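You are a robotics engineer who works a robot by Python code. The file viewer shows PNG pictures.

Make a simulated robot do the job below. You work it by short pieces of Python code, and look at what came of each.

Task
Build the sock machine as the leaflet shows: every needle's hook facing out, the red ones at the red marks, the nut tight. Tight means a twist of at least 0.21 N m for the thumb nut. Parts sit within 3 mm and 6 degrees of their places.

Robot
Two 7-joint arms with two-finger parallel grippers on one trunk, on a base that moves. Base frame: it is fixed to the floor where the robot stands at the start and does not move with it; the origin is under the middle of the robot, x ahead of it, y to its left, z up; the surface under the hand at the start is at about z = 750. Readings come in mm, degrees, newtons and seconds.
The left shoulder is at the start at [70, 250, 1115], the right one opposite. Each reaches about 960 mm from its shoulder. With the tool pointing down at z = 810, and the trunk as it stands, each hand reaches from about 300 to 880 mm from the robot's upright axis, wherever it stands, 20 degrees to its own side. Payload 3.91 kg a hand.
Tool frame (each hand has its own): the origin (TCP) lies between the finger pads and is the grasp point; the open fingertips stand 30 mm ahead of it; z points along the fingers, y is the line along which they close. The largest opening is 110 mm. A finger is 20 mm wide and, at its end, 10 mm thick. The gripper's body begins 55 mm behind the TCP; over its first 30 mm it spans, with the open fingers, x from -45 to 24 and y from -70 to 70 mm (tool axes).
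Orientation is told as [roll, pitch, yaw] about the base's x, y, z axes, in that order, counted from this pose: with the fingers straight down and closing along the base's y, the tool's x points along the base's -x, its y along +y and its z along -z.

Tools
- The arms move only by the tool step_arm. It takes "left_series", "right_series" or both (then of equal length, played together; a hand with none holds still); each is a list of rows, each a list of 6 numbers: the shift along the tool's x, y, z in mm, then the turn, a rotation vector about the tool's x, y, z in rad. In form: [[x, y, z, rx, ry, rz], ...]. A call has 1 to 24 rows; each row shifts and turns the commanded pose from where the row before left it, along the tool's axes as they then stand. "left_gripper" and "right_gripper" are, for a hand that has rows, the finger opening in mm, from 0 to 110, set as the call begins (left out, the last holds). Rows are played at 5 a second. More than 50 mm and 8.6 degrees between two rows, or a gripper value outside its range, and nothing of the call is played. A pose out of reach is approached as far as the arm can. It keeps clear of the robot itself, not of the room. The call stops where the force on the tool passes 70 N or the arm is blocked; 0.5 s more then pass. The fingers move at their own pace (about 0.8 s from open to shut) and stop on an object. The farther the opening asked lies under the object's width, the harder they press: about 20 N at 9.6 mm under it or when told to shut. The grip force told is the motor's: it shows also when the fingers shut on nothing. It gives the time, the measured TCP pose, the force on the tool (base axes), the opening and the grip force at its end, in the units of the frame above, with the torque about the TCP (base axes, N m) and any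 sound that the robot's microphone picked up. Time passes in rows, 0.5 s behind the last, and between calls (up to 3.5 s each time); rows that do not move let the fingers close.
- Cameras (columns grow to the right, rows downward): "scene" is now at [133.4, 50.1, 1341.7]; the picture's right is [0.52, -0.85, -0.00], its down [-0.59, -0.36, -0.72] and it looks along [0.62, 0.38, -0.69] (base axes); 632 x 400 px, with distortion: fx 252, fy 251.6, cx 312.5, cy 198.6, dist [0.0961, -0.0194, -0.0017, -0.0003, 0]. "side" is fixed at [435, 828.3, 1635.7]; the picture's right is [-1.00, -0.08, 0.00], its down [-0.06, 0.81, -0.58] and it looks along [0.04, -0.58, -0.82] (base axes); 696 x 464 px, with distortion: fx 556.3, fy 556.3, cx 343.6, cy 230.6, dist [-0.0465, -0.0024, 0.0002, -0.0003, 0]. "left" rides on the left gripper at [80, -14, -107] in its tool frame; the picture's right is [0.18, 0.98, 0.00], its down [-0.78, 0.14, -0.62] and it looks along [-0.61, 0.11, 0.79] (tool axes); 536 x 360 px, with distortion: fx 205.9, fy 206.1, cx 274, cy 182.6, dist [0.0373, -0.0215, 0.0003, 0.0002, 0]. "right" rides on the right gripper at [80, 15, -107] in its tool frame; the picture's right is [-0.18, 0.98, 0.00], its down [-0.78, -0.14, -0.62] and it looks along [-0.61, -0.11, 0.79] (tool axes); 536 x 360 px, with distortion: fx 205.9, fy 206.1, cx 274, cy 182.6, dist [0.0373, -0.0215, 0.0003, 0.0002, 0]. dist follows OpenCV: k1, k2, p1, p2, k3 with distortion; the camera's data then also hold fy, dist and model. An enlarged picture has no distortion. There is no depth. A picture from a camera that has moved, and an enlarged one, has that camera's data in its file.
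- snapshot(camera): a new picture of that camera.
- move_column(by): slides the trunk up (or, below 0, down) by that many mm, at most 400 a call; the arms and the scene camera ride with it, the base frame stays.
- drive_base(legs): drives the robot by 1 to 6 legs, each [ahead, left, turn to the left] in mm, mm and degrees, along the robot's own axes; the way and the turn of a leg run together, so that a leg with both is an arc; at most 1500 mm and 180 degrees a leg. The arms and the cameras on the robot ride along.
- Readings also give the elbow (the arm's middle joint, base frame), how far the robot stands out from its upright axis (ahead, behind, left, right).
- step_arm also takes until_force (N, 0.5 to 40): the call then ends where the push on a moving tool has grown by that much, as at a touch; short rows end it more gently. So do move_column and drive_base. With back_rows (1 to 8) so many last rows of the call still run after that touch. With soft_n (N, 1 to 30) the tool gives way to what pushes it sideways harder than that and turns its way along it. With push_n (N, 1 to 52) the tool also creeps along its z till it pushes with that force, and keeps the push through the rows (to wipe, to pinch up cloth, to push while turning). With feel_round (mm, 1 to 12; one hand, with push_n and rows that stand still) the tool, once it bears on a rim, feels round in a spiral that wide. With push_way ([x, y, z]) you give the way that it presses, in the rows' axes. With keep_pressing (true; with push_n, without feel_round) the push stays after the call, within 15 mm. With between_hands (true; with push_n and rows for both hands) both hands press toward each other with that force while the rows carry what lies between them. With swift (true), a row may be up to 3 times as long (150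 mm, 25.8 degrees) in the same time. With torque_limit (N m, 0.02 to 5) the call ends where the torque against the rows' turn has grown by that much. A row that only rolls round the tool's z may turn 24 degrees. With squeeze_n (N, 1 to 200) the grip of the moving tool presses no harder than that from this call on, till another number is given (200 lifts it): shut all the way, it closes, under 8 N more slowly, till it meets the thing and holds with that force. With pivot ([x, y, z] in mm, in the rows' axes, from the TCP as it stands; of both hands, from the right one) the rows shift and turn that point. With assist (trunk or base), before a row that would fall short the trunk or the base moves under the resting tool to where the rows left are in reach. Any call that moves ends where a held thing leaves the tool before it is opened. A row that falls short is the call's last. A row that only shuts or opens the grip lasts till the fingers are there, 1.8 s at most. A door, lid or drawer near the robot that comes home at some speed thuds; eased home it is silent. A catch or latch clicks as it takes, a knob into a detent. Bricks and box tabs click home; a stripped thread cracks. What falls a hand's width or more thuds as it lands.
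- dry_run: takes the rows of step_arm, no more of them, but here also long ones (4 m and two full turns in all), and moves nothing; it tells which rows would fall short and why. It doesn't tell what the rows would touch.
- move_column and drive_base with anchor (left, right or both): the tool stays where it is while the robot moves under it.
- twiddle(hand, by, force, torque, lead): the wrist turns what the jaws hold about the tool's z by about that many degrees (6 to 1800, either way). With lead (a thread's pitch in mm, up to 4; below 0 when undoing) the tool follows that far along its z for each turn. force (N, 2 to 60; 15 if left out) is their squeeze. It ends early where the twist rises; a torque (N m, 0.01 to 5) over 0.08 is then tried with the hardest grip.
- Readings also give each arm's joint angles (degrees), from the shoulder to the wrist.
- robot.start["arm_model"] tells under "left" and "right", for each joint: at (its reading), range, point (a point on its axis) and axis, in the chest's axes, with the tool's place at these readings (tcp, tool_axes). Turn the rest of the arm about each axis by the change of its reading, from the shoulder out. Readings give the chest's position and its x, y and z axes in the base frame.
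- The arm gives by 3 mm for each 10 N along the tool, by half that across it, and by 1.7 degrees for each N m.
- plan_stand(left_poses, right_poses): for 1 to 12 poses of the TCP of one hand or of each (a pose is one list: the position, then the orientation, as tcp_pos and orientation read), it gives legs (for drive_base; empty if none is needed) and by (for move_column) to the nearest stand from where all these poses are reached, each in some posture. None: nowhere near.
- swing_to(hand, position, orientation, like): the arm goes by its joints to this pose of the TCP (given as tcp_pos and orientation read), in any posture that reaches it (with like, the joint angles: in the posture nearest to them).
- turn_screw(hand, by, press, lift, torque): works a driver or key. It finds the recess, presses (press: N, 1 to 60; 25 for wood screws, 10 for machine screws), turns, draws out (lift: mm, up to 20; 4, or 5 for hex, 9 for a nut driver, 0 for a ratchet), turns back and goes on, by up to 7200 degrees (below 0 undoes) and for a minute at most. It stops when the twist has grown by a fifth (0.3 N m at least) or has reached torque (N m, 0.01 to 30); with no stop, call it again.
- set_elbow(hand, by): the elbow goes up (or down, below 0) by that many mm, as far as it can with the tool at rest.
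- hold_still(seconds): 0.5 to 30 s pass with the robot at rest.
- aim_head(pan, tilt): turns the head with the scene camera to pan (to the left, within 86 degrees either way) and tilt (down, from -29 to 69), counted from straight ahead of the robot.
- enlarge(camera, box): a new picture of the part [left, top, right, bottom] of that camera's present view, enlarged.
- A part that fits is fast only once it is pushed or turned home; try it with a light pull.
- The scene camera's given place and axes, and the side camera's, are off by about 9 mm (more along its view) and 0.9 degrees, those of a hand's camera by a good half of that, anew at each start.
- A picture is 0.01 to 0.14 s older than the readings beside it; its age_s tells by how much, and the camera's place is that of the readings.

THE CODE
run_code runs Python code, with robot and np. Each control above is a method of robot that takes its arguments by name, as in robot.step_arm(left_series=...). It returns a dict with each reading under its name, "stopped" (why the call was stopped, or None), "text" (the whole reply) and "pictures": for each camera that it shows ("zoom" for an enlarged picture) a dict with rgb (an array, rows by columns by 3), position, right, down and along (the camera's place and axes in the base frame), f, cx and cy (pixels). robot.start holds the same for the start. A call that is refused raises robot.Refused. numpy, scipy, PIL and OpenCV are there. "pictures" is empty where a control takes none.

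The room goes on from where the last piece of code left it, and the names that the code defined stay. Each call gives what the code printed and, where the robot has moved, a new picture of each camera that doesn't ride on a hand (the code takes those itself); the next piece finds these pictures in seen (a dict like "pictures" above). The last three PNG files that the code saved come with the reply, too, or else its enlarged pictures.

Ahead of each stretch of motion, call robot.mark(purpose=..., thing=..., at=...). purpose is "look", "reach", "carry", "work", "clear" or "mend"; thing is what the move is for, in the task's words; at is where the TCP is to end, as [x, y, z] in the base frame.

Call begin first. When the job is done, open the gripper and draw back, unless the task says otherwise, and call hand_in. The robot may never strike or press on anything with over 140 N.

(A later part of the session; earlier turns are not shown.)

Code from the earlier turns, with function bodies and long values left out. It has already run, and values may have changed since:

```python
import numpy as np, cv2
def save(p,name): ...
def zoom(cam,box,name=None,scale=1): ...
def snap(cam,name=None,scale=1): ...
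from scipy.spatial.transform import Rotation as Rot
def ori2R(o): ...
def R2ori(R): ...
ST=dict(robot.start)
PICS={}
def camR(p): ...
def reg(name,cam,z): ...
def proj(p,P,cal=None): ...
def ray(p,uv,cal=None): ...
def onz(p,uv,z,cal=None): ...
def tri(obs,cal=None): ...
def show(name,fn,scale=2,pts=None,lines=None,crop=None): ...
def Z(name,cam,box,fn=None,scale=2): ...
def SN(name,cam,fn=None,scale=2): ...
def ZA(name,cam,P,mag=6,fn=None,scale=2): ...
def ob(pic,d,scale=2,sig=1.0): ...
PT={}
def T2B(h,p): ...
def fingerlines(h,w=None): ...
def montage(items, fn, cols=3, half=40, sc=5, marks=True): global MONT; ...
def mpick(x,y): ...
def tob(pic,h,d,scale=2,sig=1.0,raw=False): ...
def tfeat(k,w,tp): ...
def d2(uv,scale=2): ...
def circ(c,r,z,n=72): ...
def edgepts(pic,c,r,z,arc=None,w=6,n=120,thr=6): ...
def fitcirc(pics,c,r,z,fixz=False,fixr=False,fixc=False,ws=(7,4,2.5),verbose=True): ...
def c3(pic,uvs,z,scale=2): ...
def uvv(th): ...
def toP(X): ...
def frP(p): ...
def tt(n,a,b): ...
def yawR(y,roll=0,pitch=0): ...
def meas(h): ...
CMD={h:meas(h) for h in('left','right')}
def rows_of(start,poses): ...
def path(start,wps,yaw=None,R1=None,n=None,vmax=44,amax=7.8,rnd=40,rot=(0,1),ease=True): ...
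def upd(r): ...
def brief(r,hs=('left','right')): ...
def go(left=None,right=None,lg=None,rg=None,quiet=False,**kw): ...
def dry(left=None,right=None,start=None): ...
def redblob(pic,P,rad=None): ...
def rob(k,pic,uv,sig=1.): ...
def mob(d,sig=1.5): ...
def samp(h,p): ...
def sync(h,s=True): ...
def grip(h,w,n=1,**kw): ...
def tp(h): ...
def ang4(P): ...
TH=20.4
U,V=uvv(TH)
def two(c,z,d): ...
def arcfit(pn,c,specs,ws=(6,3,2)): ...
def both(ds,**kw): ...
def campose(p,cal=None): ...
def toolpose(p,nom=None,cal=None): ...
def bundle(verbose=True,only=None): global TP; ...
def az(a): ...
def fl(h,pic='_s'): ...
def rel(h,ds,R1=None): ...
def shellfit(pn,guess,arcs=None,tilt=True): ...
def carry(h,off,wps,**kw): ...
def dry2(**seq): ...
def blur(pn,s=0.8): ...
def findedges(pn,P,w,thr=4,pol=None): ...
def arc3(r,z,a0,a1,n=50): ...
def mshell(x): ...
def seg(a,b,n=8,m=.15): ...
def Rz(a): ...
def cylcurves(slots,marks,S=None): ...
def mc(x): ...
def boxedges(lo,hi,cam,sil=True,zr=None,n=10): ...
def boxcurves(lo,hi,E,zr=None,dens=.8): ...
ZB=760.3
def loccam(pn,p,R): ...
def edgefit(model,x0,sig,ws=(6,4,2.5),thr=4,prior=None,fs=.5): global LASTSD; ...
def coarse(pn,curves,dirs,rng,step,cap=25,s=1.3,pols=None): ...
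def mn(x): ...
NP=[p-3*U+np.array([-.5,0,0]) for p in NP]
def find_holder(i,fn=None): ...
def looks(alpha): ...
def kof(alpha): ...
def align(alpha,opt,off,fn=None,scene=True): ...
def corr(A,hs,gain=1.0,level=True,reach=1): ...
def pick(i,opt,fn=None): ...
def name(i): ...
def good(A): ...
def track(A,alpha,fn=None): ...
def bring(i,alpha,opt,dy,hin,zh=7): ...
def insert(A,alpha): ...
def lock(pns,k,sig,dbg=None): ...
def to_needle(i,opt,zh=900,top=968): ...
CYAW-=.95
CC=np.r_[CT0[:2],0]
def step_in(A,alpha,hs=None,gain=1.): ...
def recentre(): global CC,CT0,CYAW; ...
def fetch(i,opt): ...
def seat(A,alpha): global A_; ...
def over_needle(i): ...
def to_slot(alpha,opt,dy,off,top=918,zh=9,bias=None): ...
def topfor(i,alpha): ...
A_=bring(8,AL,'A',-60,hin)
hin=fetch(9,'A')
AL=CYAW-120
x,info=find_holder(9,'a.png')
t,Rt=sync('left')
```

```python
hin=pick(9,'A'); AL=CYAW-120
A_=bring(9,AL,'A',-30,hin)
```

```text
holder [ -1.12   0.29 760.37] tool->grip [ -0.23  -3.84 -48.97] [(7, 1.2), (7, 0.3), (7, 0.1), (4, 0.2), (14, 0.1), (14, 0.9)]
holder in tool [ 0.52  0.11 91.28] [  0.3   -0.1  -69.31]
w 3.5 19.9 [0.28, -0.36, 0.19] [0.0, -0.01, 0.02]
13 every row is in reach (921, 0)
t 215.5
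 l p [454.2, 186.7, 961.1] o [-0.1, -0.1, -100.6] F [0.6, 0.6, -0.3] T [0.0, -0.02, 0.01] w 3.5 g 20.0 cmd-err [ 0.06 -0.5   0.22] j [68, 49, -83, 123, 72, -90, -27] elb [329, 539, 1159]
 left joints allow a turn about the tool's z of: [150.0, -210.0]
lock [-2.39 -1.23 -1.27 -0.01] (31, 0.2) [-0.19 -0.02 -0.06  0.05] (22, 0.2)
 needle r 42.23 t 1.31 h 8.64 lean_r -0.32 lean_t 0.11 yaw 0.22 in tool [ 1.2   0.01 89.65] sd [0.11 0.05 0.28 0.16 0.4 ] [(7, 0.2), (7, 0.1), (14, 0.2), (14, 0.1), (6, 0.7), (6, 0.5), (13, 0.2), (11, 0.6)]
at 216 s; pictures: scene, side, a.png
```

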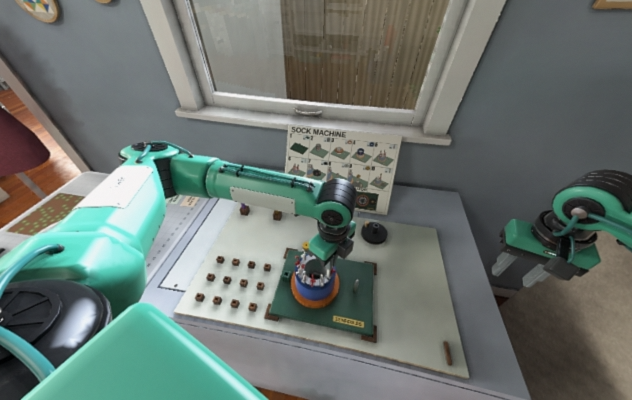

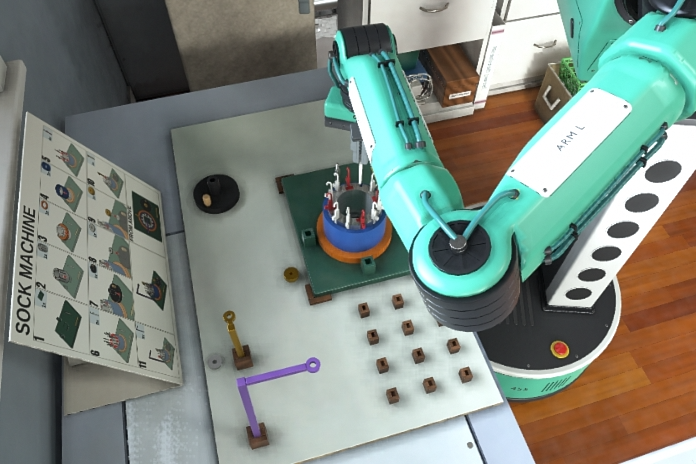

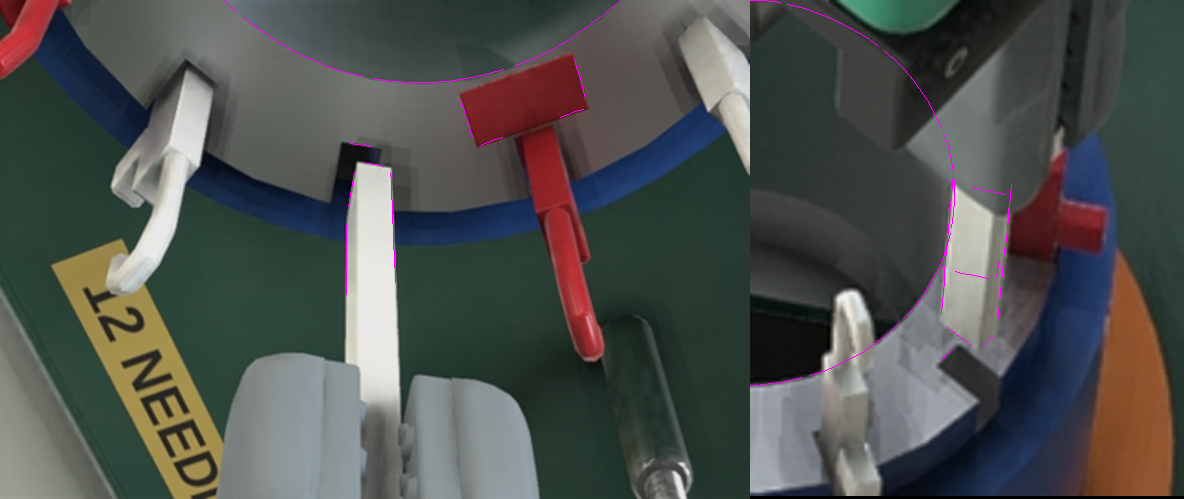

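```python
seat(A_,AL)
t,Rt=sync('left'); HUB=PT['hub'].copy(); POST=PT['ptip'].copy()
print(dry(left=[(t+[0,0,60],Rt),(HUB+[0,0,45],yawR(-85)),(HUB+[0,0,14],yawR(-85)),(HUB+[0,0,110],yawR(-85)),(np.array([620,130,930.]),yawR(-160)),(POST+[0,0,75],yawR(-233)),(POST+[0,0,0],yawR(-233))])['text'])
```

```text
track r 44.74 t 0.16 h 2.30 (30, 0.2)
  asked [ 2.02 -1.31 -5.84] got [ 2.52 -1.15 -6.34] extra (base) [ 0.07 -0.52 -0.5 ]
t 221.0 STOP stopped in row 8 (left hand): the force on the tool changed by as much as was asked; the commanded pose now lies on the row's line, as far along as the tool got
 l p [453.3, 186.3, 897.5] o [-0.1, -0.1, -100.6] F [0.0, -0.4, -0.9] T [0.02, 0.0, 0.0] w 3.5 g 19.8 cmd-err [0.61 0.59 0.23] j [63, 48, -86, 120, 66, -85, -28] elb [324, 530, 1133]
 left joints allow a turn about the tool's z of: [150.0, -220.0]
 stopped in row 8 (left hand): the force on the tool changed by as much as was asked; the commanded pose now lies on the row's line, as far along as the tool got
depth 53.4 (26, 0.1) [0.0, -0.4, -0.9]
every row is in reach
at 221 s; pictures: scene, side, a.png
```

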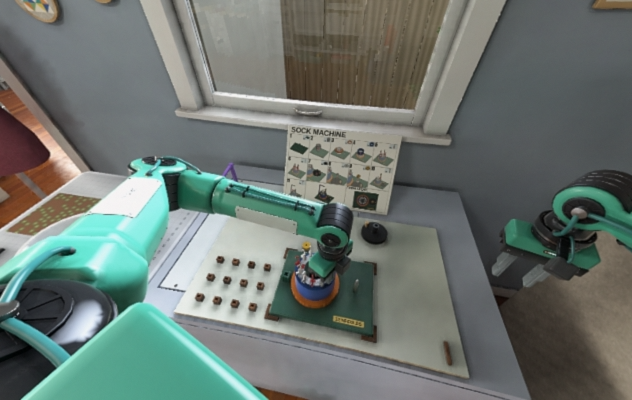

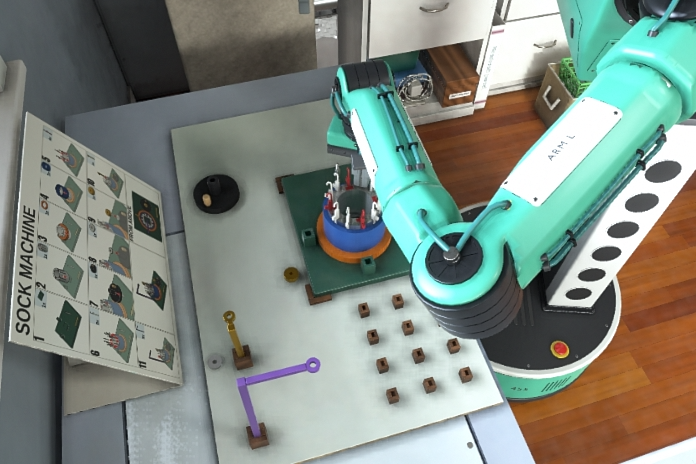

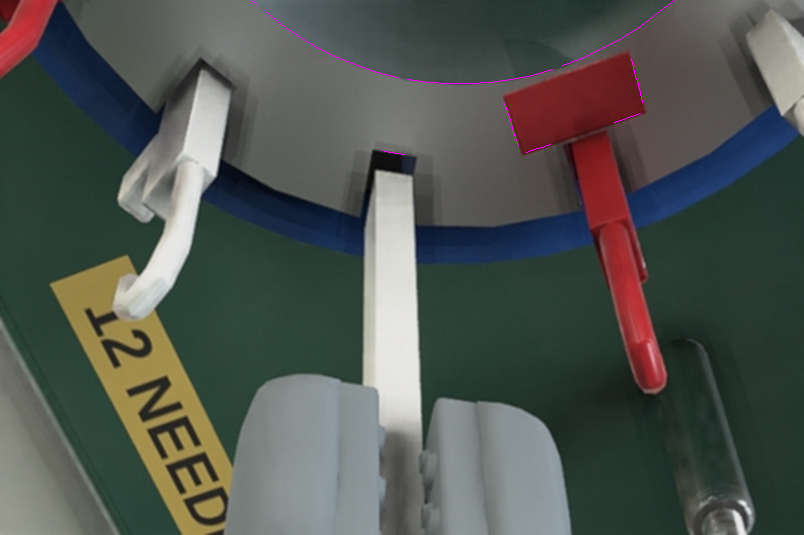

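```python
t,Rt=sync('left')
robot.mark(purpose='clear',thing='white needle',at=[float(t[0]),float(t[1]),952])
r=go(left=[(t+[0,0,z],Rt) for z in(0,8,26,46,55)],lg=7.5,quiet=True); assert not r['stopped']
robot.mark(purpose='reach',thing='black wheel',at=[float(HUB[0]),float(HUB[1]),825])
t=CMD['left'][0]; g=HUB+[0,0,43]
r=go(left=path(CMD['left'],[t+[90,-20,8],g+[0,0,60],g],R1=yawR(-85),rnd=[60,50],rot=(0,.8)),lg=38)
upd(robot.hold_still(seconds=.5)); recentre()
ZA('W1','left',HUB-[0,0,25],mag=3,fn='a.png'); print(tp('left'))
```

```text
t 226.3
 l p [743.7, 153.7, 852.3] o [0.1, 0.3, -85.3] F [-0.5, 0.2, 0.3] T [0.0, 0.03, 0.0] w 37.6 g 0.0 cmd-err [ 0.9  -0.7  -1.78] j [68, 17, -82, 52, 72, -79, -50] elb [433, 349, 1128]
 left joints allow a turn about the tool's z of: [120.0, -230.0]
cylinder [ 0.07  0.41 -0.1   0.63] (27, 0.1)
[462.83 231.68   0.  ] 19.878531072090166
(array([743.85, 152.05, 852.4 ]), array([  0.15,   0.31, -85.26]))
at 227 s; pictures: scene, side, b.png, a.png
```

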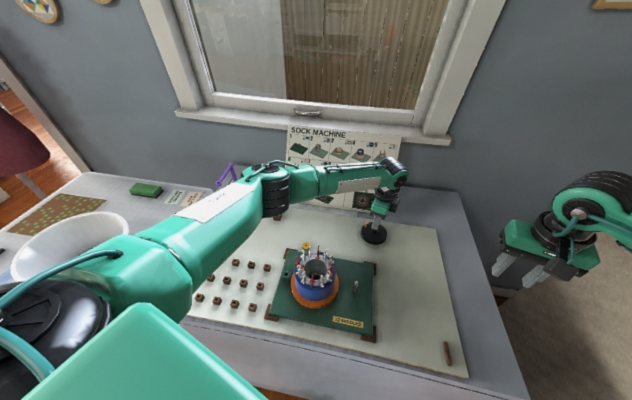

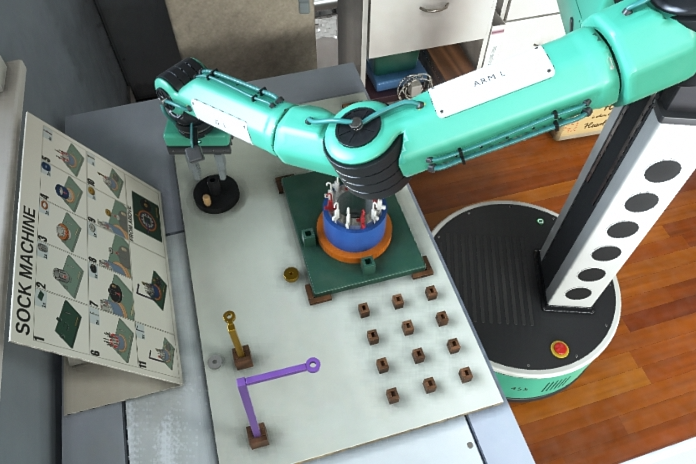

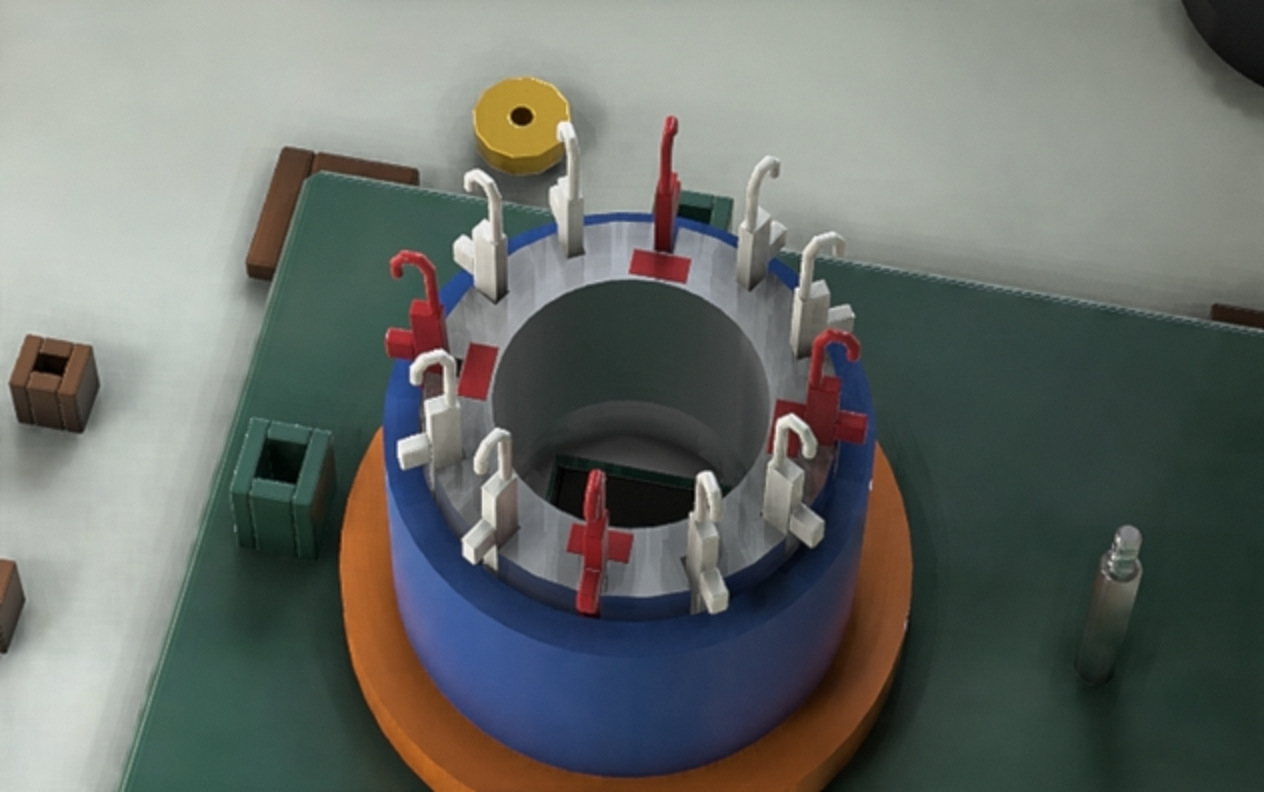

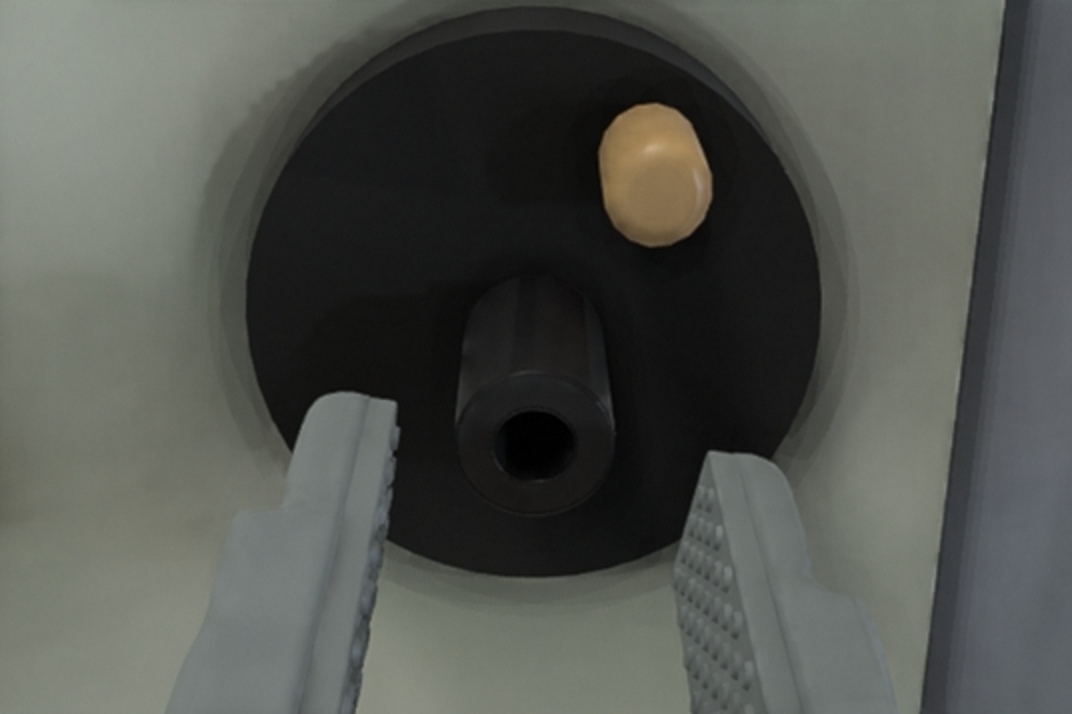

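```python
ZA('W1d','side',HUB-[0,0,25],mag=6)
def mw(x):
    c=x[:3]; rd,hd,hh,rh,ri=x[3:8]; o=np.r_[x[8:10],0]+[0,0,ZB+.5]
    return [('W1',c+arc3(rd,hd,0,360,120)),('W1',c+arc3(rd,0,70,130,30)),('W1',c+arc3(ri,hh,0,360,60)),('W1',c+arc3(rh,hh,0,360,60)),
            ('W1d',o+arc3(rd,hd,170,380,80)),('W1d',o+arc3(rd,0,30,160,50)),('W1d',o+arc3(ri,hh,0,360,40)),('W1d',o+arc3(rh,hh,0,360,40))]
x0=np.r_[HUB[:2],ZB,45,16,50.5,10.9,5.5,HUB[:2]]
x0[:3]+=coarse('W1',[m[1] for m in mw(x0) if m[0]=='W1'],[U,V],4,.25)
x,info=edgefit(mw,x0,[3,3,2,1,2,2,1,1,2,2],ws=(5,3,2),thr=2); print(x,info)
show('W1','a.png',2,lines=[m[1] for m in mw(x) if m[0]=='W1'])
WD=x[3:8].copy(); wc=x[:3].copy()
kn=onz('W1',d2((660,197)),wc[2]+41); KA=np.degrees(np.arctan2(*(kn-wc)[1::-1])); print(kn-wc,KA)
t,Rt=sync('left'); print(Rt.T@(wc-t))
```

```text
[743.12 151.53 758.98  44.85  15.98  49.96  11.09   5.39 742.95 154.06] [(107, 0.1), (24, 0.1), (57, 0.1), (45, 0.7), (72, 0.1), (50, 0.1), (40, 0.3), (36, 0.4)]
[ 7.73 33.58 41.  ] 77.040600044652
[-0.95 -1.01 93.42]
at 227 s; pictures: a.png
```

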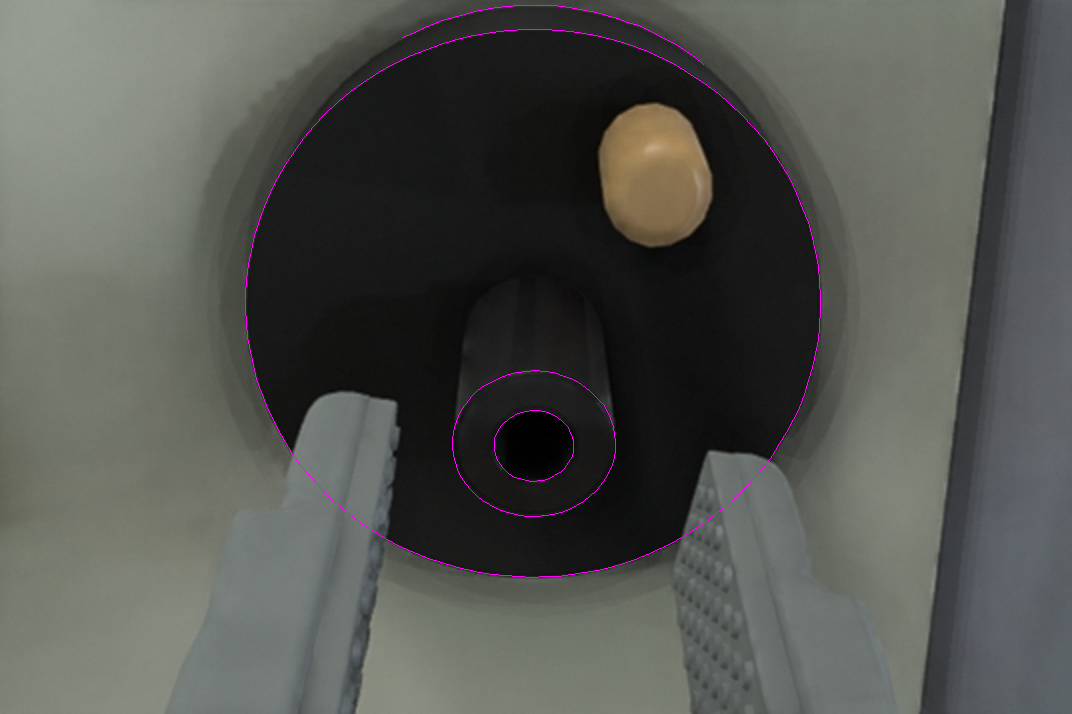

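```python
g=wc+[0,0,65.5]; R1=yawR(-85)
r=go(left=[(np.r_[g[:2],g[2]+f*(t[2]-g[2])],R1) for f in(.7,.25,0)],quiet=True)
r=grip('left',0)
def wheel_in_hand(fn='a.png',guess=(0,0,65.5)):
    t,Rt=sync('left'); c0=t+Rt@np.array(guess,float); ZA('W2','left',c0+[0,0,16],mag=2.6)
    Rw=Rt@np.diag([1.,-1,-1])
    def m(x):
        R=Rw@Rot.from_rotvec(np.radians([x[3],x[4],0])).as_matrix(); c=c0+Rt@x[:3]; S=lambda P:P@R.T+c
        return [('W2',S(arc3(WD[0],WD[1],40,125,40))),('W2',S(arc3(WD[0],WD[1],-125,-40,40))),('W2',S(arc3(WD[0],0,-35,35,30))),('W2',S(arc3(WD[0],WD[1],-35,35,30))),('W2',S(arc3(WD[4],WD[2],0,360,50)))]
    d=coarse('W2',[q[1] for q in m(np.zeros(5))],[Rt[:,0],Rt[:,1],Rt[:,2]],[2.5,1,2],.5)
    x,info=edgefit(m,np.r_[Rt.T@d,0,0],[2,1,2,.7,.7],ws=(4,3,2),thr=2,prior=np.zeros(5)); print('wheel in tool',np.array(guess)+x[:3],x[3:],LASTSD,info)
    if fn: show('W2',fn,2,lines=[q[1] for q in m(x)])
    return np.array(guess)+x[:3],x[3:]
WOFF,wt=wheel_in_hand()
t,Rt=sync('left'); b=t+Rt@WOFF; dy=TH-90-KA; g=POST+[0,0,7]
pl=carry('left',WOFF,[b+[0,0,108],np.r_[g[:2],868],g],R1=yawR(R2ori(Rt)[2]+dy),yaw=dy,rnd=[70,14],rot=(.05,.92),amax=8.2)
d=dry2(left=pl); print(len(pl),d); assert d=='every row is in reach' and 19<ST['left_gripper_width']<23
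robot.mark(purpose='carry',thing='black wheel',at=[float(POST[0]),float(POST[1]),844])
go(left=pl); upd(robot.hold_still(seconds=.7)); print(tp('left'))
WOFF,wt=wheel_in_hand(guess=WOFF); ZA('W3s','scene',POST+30*V,mag=6,fn='b.png'); ZA('W3d','side',POST,mag=6,fn='c.png')
```

```text
t 228.4
 l p [743.0, 153.5, 825.4] o [0.0, -0.1, -85.1] F [-0.5, -0.5, 0.2] T [-0.01, -0.03, 0.02] w 20.5 g 19.9 cmd-err [-0.12  1.97  0.92] j [66, 15, -81, 48, 71, -76, -51] elb [430, 337, 1114]
 left_mean force: [0.07, 0.2, -0.25]
 right_mean force: [-0.11, 0.0, -0.02]
 left joints allow a turn about the tool's z of: [120.0, -230.0]
wheel in tool [-0.91 -0.05 65.9 ] [0.17 0.06] [0.06 0.05 0.13 0.11 0.13] [(39, 0.1), (36, 0.1), (30, 0.1), (30, 0.1), (46, 0.3)]
21 every row is in reach
t 233.1
 l p [501.2, 123.1, 917.5] o [0.0, 0.2, 128.3] F [0.4, 0.9, -1.4] T [0.0, -0.01, -0.02] w 20.5 g 19.8 cmd-err [-1.56  1.36  0.88] j [74, 37, -94, 111, 72, -82, -156] elb [390, 472, 1168]
 left joints allow a turn about the tool's z of: [20.0, -340.0]
(array([502.29, 123.67, 918.26]), array([  0.11,   0.04, 128.34]))
wheel in tool [-0.91 -0.03 65.93] [0.05 0.11] [0.06 0.05 0.14 0.12 0.13] [(39, 0.1), (36, 0.2), (30, 0.1), (26, 0.1), (42, 0.3)]
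at 234 s; pictures: scene, side, a.png, b.png, c.png
```

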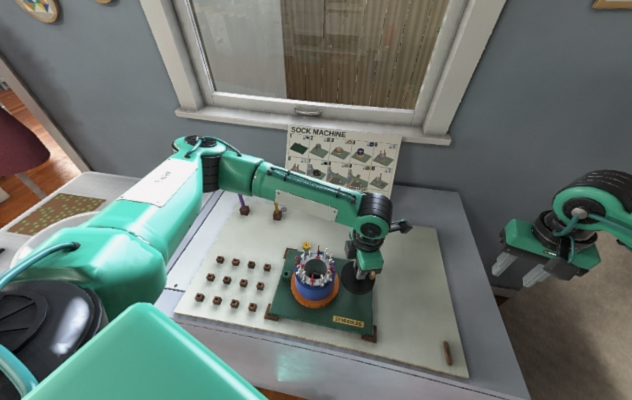

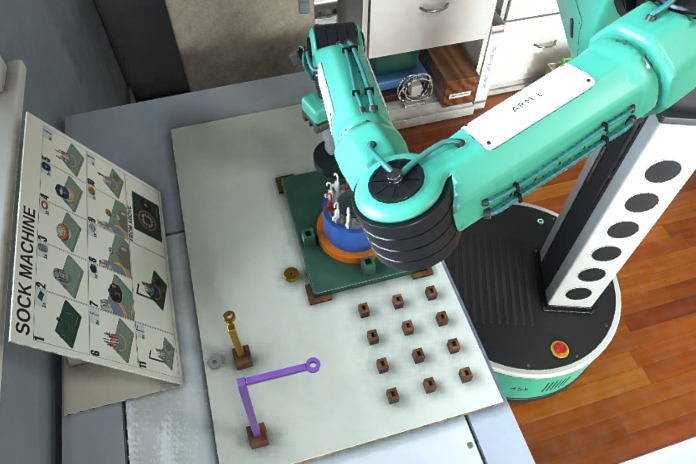

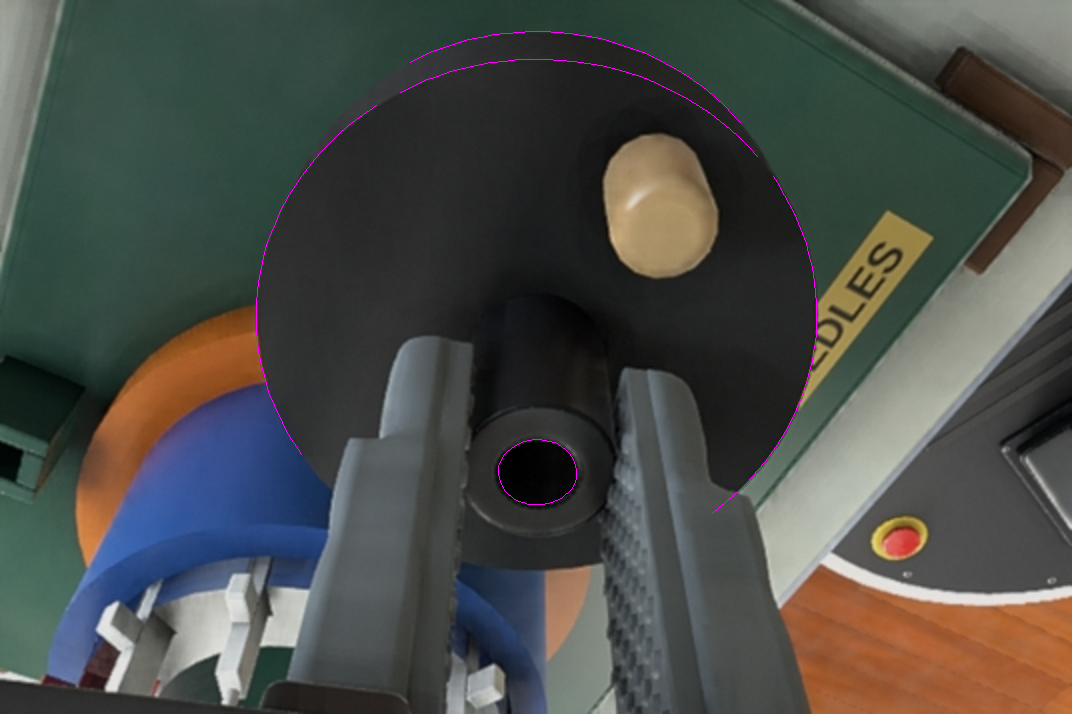

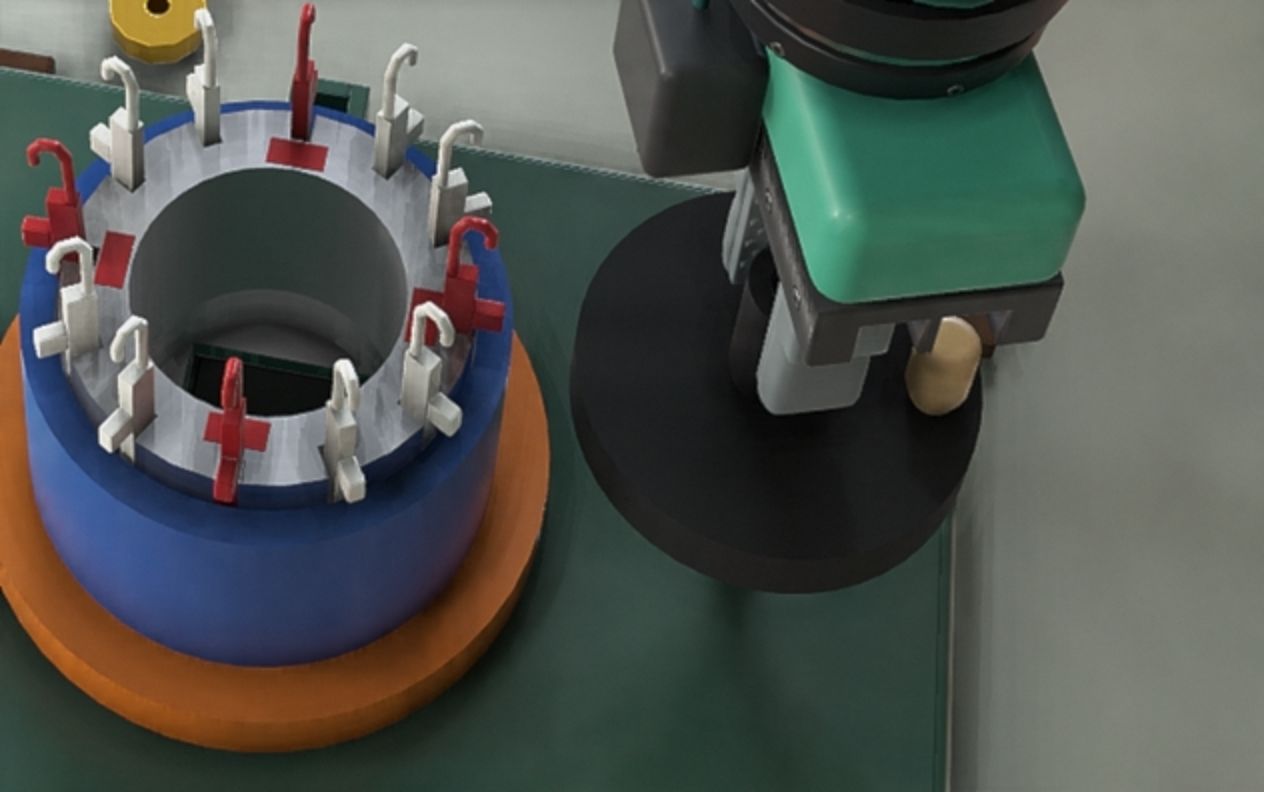

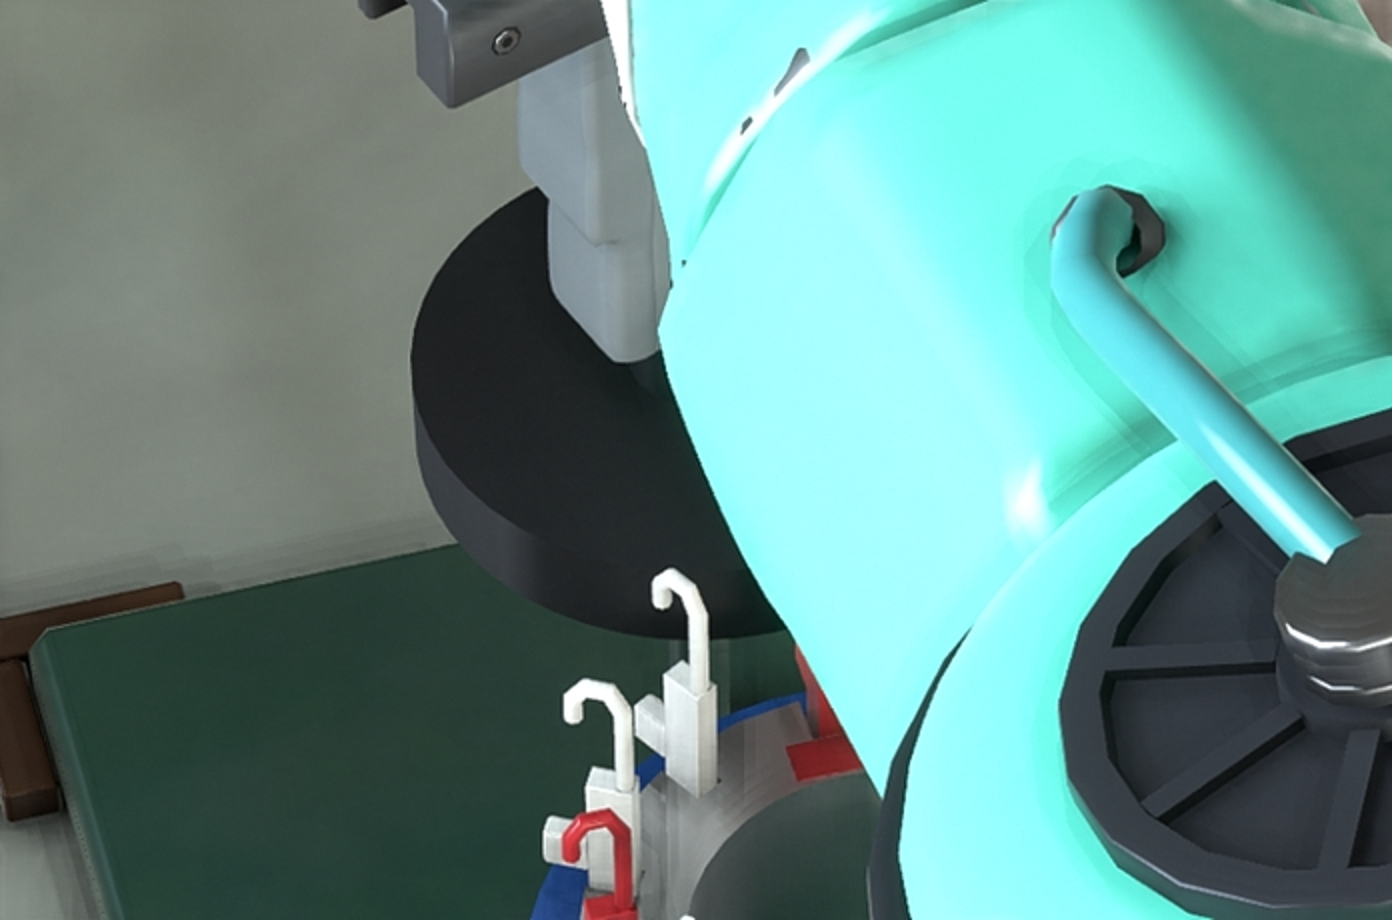

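```python
def cylsil(pn,c,r,z0,z1,n=16):
    o=campose(PICS[pn])[0]; d=(np.array(c[:2])-o[:2]); a=np.arctan2(d[1],d[0]); b=np.arccos(-r/np.linalg.norm(d)); out=[]
    for s in(-1,1):
        p=np.array([c[0]+r*np.cos(a+s*b),c[1]+r*np.sin(a+s*b)]); out.append(seg(np.r_[p,z0],np.r_[p,z1],n,.05))
    return out
x1,_,_=lock(['Is2'],None,[2,2,.1,1]); x2,_,_=lock(['W3s'],None,[2,2,.1,1]); print(x1,x2); ds=x2[:3]-x1[:3]
def mp(x):
    out=[]
    for pn in('Is2','D_pl2'):
        out+=[(pn,c) for c in cylsil(pn,x,x[3],x[2]-58,x[2]-20)+cylsil(pn,x,x[4],x[2]-10,x[2]-3,6)]
    out+=[('D_pl2',np.r_[x[:2],x[2]]+arc3(2.2,0,0,360,24)),('Is2',np.r_[x[:2],x[2]]+arc3(2.2,0,0,360,24))]
    return out
xp,info=edgefit(mp,np.r_[POST,5,3],[2,2,2,.3,.3],ws=(4,3,2),thr=3); print('post',xp,LASTSD,info)
t,Rt=sync('left'); b=t+Rt@WOFF
def mw2(x): return [('W3s',x+ds+arc3(WD[0],16,70,125,30)),('W3s',x+ds+arc3(WD[0],0,130,275,60)),('W3s',x+ds+arc3(WD[0],16,285,305,12)),('W3d',x+arc3(WD[0],16,-65,0,40)),('W3d',x+arc3(WD[0],0,15,80,40))]
xw,info=edgefit(mw2,b,[3,3,3],ws=(8,5,3,2)); print('wheel',xw,LASTSD,info,'by hand cam',b); print('wheel-post',xw-xp[:3])
rg=fitcirc([('W3s',(150,300))],CC,70,794.3,fixr=True,fixz=True); print('ring to post',np.linalg.norm(rg[:2]-ds[:2]-xp[:2]))
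show('W3s','a.png',1.5,lines=[m[1] for m in mw2(xw) if m[0]=='W3s']); c=proj('Is2',POST).astype(int)
show('Is2','b.png',6,lines=[m[1] for m in mp(xp) if m[0]=='Is2'],crop=(c[0]-40,c[1]-15,c[0]+30,c[1]+90))
```

```text
[-0.29 -0.07 -0.01  0.01] [-0.28 -0.12 -0.01  0.01]
post [502.51 122.44 843.97   4.8    2.72] [0.05 0.09 0.19 0.05 0.11] [(13, 0.1), (12, 0.6), (5, 0.2), (6, 1.0), (16, 0.1), (16, 0.1), (5, 1.6), (6, 0.4), (24, 0.9), (17, 0.5)]
wheel [501.8  123.6  853.68] [0.06 0.06 0.1 ] [(27, 0.2), (55, 0.6), (10, 0.2), (31, 0.3), (38, 0.1)] by hand cam [501.68 124.29 852.33]
wheel-post [-0.71  1.16  9.71]
circle c [462.48 231.63] z 794.30 r 70.00 med 0.06 n 103
ring to post 116.35288819717442
at 234 s; pictures: a.png, b.png
```

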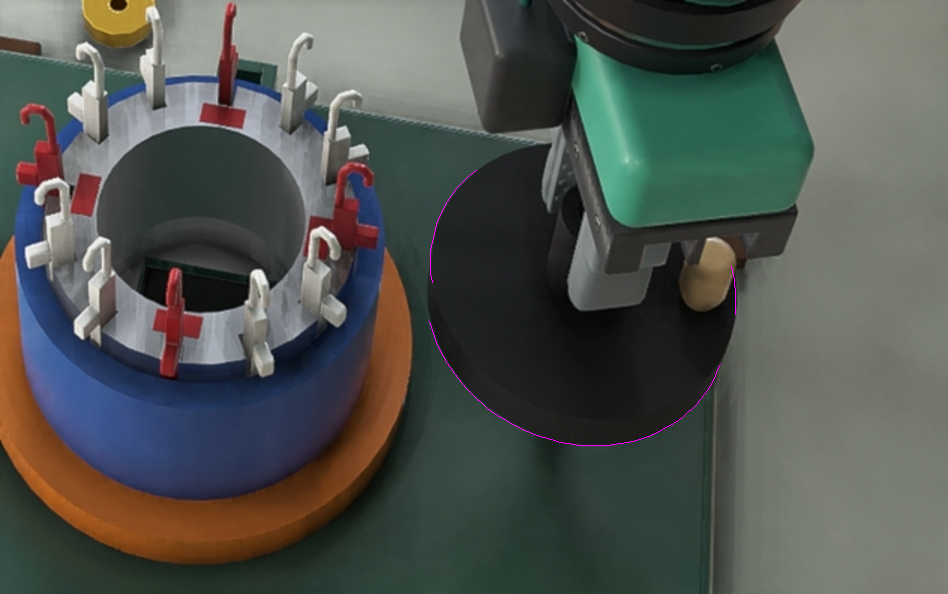

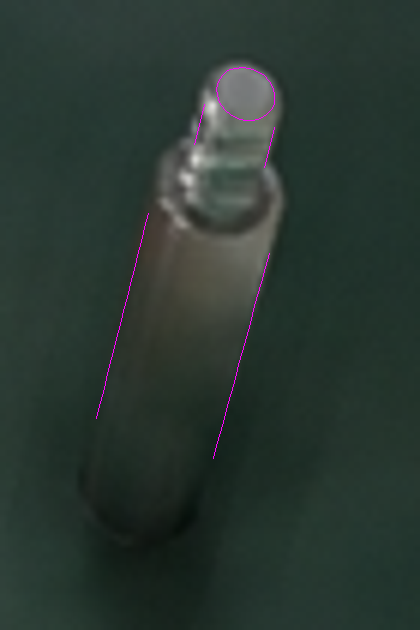

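```python
POST=xp[:3].copy(); t,Rt=sync('left'); d=np.r_[POST[:2]-xw[:2],0]
r=go(left=[(t+d+[0,0,-z],Rt) for z in(4,10,16,21.5)],until_force=4,quiet=True); upd(robot.hold_still(seconds=.5))
ZA('W3s','scene',POST+30*V,mag=6); ZA('W3d','side',POST,mag=6); x2,_,_=lock(['W3s'],None,[2,2,.1,1]); ds=x2[:3]-x1[:3]
xw,info=edgefit(mw2,xw+d+[0,0,-21.5],[3,3,3],ws=(8,5,3,2)); print('wheel-post',xw-POST,info)
show('W3s','a.png',1.5,lines=[m[1] for m in mw2(xw) if m[0]=='W3s'])
if np.linalg.norm((xw-POST)[:2])<.9 and not r['stopped']:
    t,Rt=sync('left'); d=np.r_[POST[:2]-xw[:2],0]; H=xw[2]-778.6
    r=go(left=[(t+d+[0,0,-z],Rt) for z in(1.5,5,10,30,H-6,H-2,H+1.5)],until_force=5)
    ZA('W3s','scene',POST+30*V-[0,0,40],mag=6,fn='b.png'); t2,_=sync('left'); print(t2-t,H)
```

```text
wheel-post [ -0.09  -0.44 -12.34] [(27, 0.3), (51, 0.5), (11, 0.1), (30, 0.4), (34, 0.1)]
t 238.8 STOP stopped in row 7 (left hand): the force on the tool changed by as much as was asked; the commanded pose now lies on the row's line, as far along as the tool got
 l p [501.3, 121.9, 844.1] o [0.0, 0.2, 128.3] F [0.1, 0.2, 0.0] T [0.01, -0.03, 0.05] w 20.0 g 20.3 cmd-err [-0.92 -1.06  0.86] j [68, 35, -97, 105, 66, -76, -157] elb [382, 462, 1129]
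 left joints allow a turn about the tool's z of: [20.0, -360.0]
 stopped in row 7 (left hand): the force on the tool changed by as much as was asked; the commanded pose now lies on the row's line, as far along as the tool got
[ -0.05  -1.37 -52.51] 53.028408037514055
at 239 s; pictures: scene, side, a.png, b.png
```

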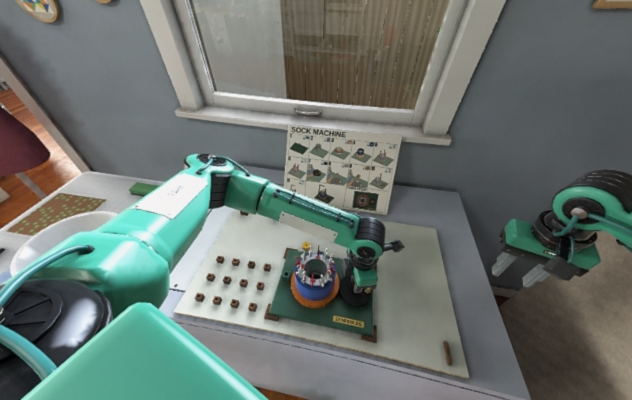

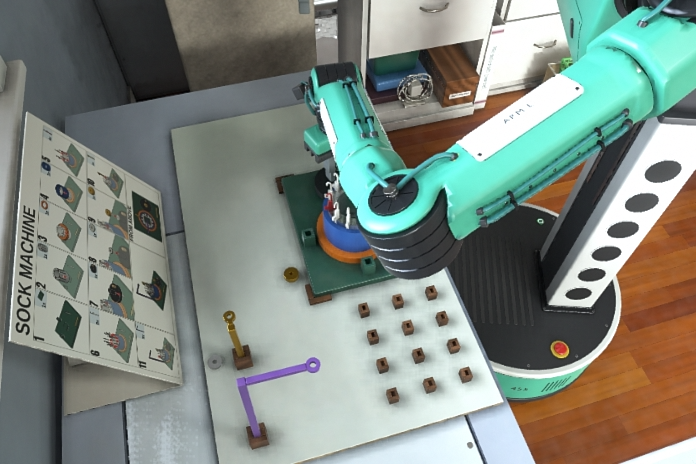

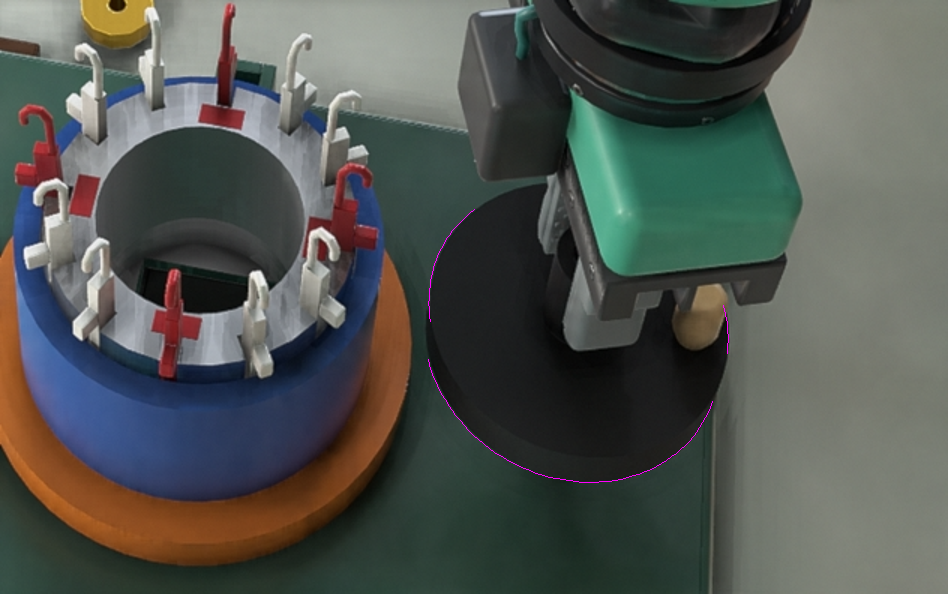

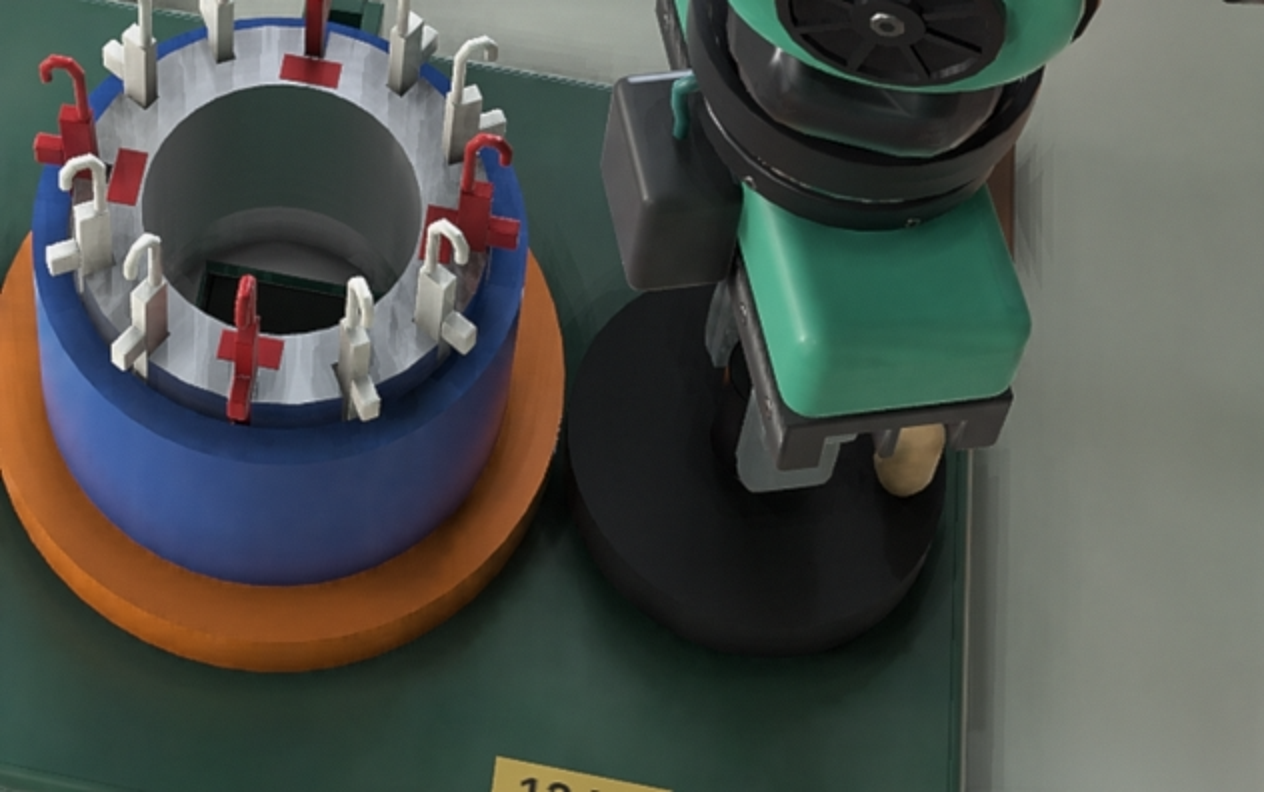

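```python
print(ST['text'])
ZA('w_s','scene',[502,122,810],4,'a.png')
ZA('w_d','side',[502,122,810],5,'b.png')
SN('full_d','side','c.png')
```

```text
time: 238.8
left_tcp_pos: [501.3, 121.9, 844.1]
left_orientation: [0.0, 0.2, 128.3]
left_wrist_force: [0.1, 0.2, 0.0]
left_wrist_torque: [0.01, -0.03, 0.05]
left_gripper_width: 20.0
left_grasp_force: 20.3
left_joint angles: [67.6, 34.7, -97.0, 105.1, 66.3, -76.2, -157.2]
left_elbow: [382.3, 461.7, 1129.1]
right_tcp_pos: [588.3, -151.0, 1029.9]
right_orientation: [-0.1, 0.1, 5.1]
right_wrist_force: [1.0, -0.1, 0.3]
right_wrist_torque: [-0.01, 0.03, -0.02]
right_gripper_width: 40.3
right_grasp_force: 0.0
right_joint angles: [86.5, 36.8, -91.1, 100.4, -93.5, 87.4, -121.4]
right_elbow: [402.9, -474.7, 1241.7]
left joints allow a turn about the tool's z of: [20.0, -360.0]
trunk travel left (down, up): [-698.0, 242.0]
robot x, y, heading: [-1.5, -1.9, -0.1]
stands out: [640.0, 290.0, 533.0, 544.0]
chest position: [4.4, -0.3, 1262.8]
chest axes: [[1.0, 0.0, -0.0041], [0.0, 1.0, -0.0001], [0.0041, 0.0001, 1.0]]
head pan, tilt: [31.2, 43.3]
stopped in row 7 (left hand): the force on the tool changed by as much as was asked; the commanded pose now lies on the row's line, as far along as the tool got
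at 239 s; pictures: a.png, b.png, c.png
```

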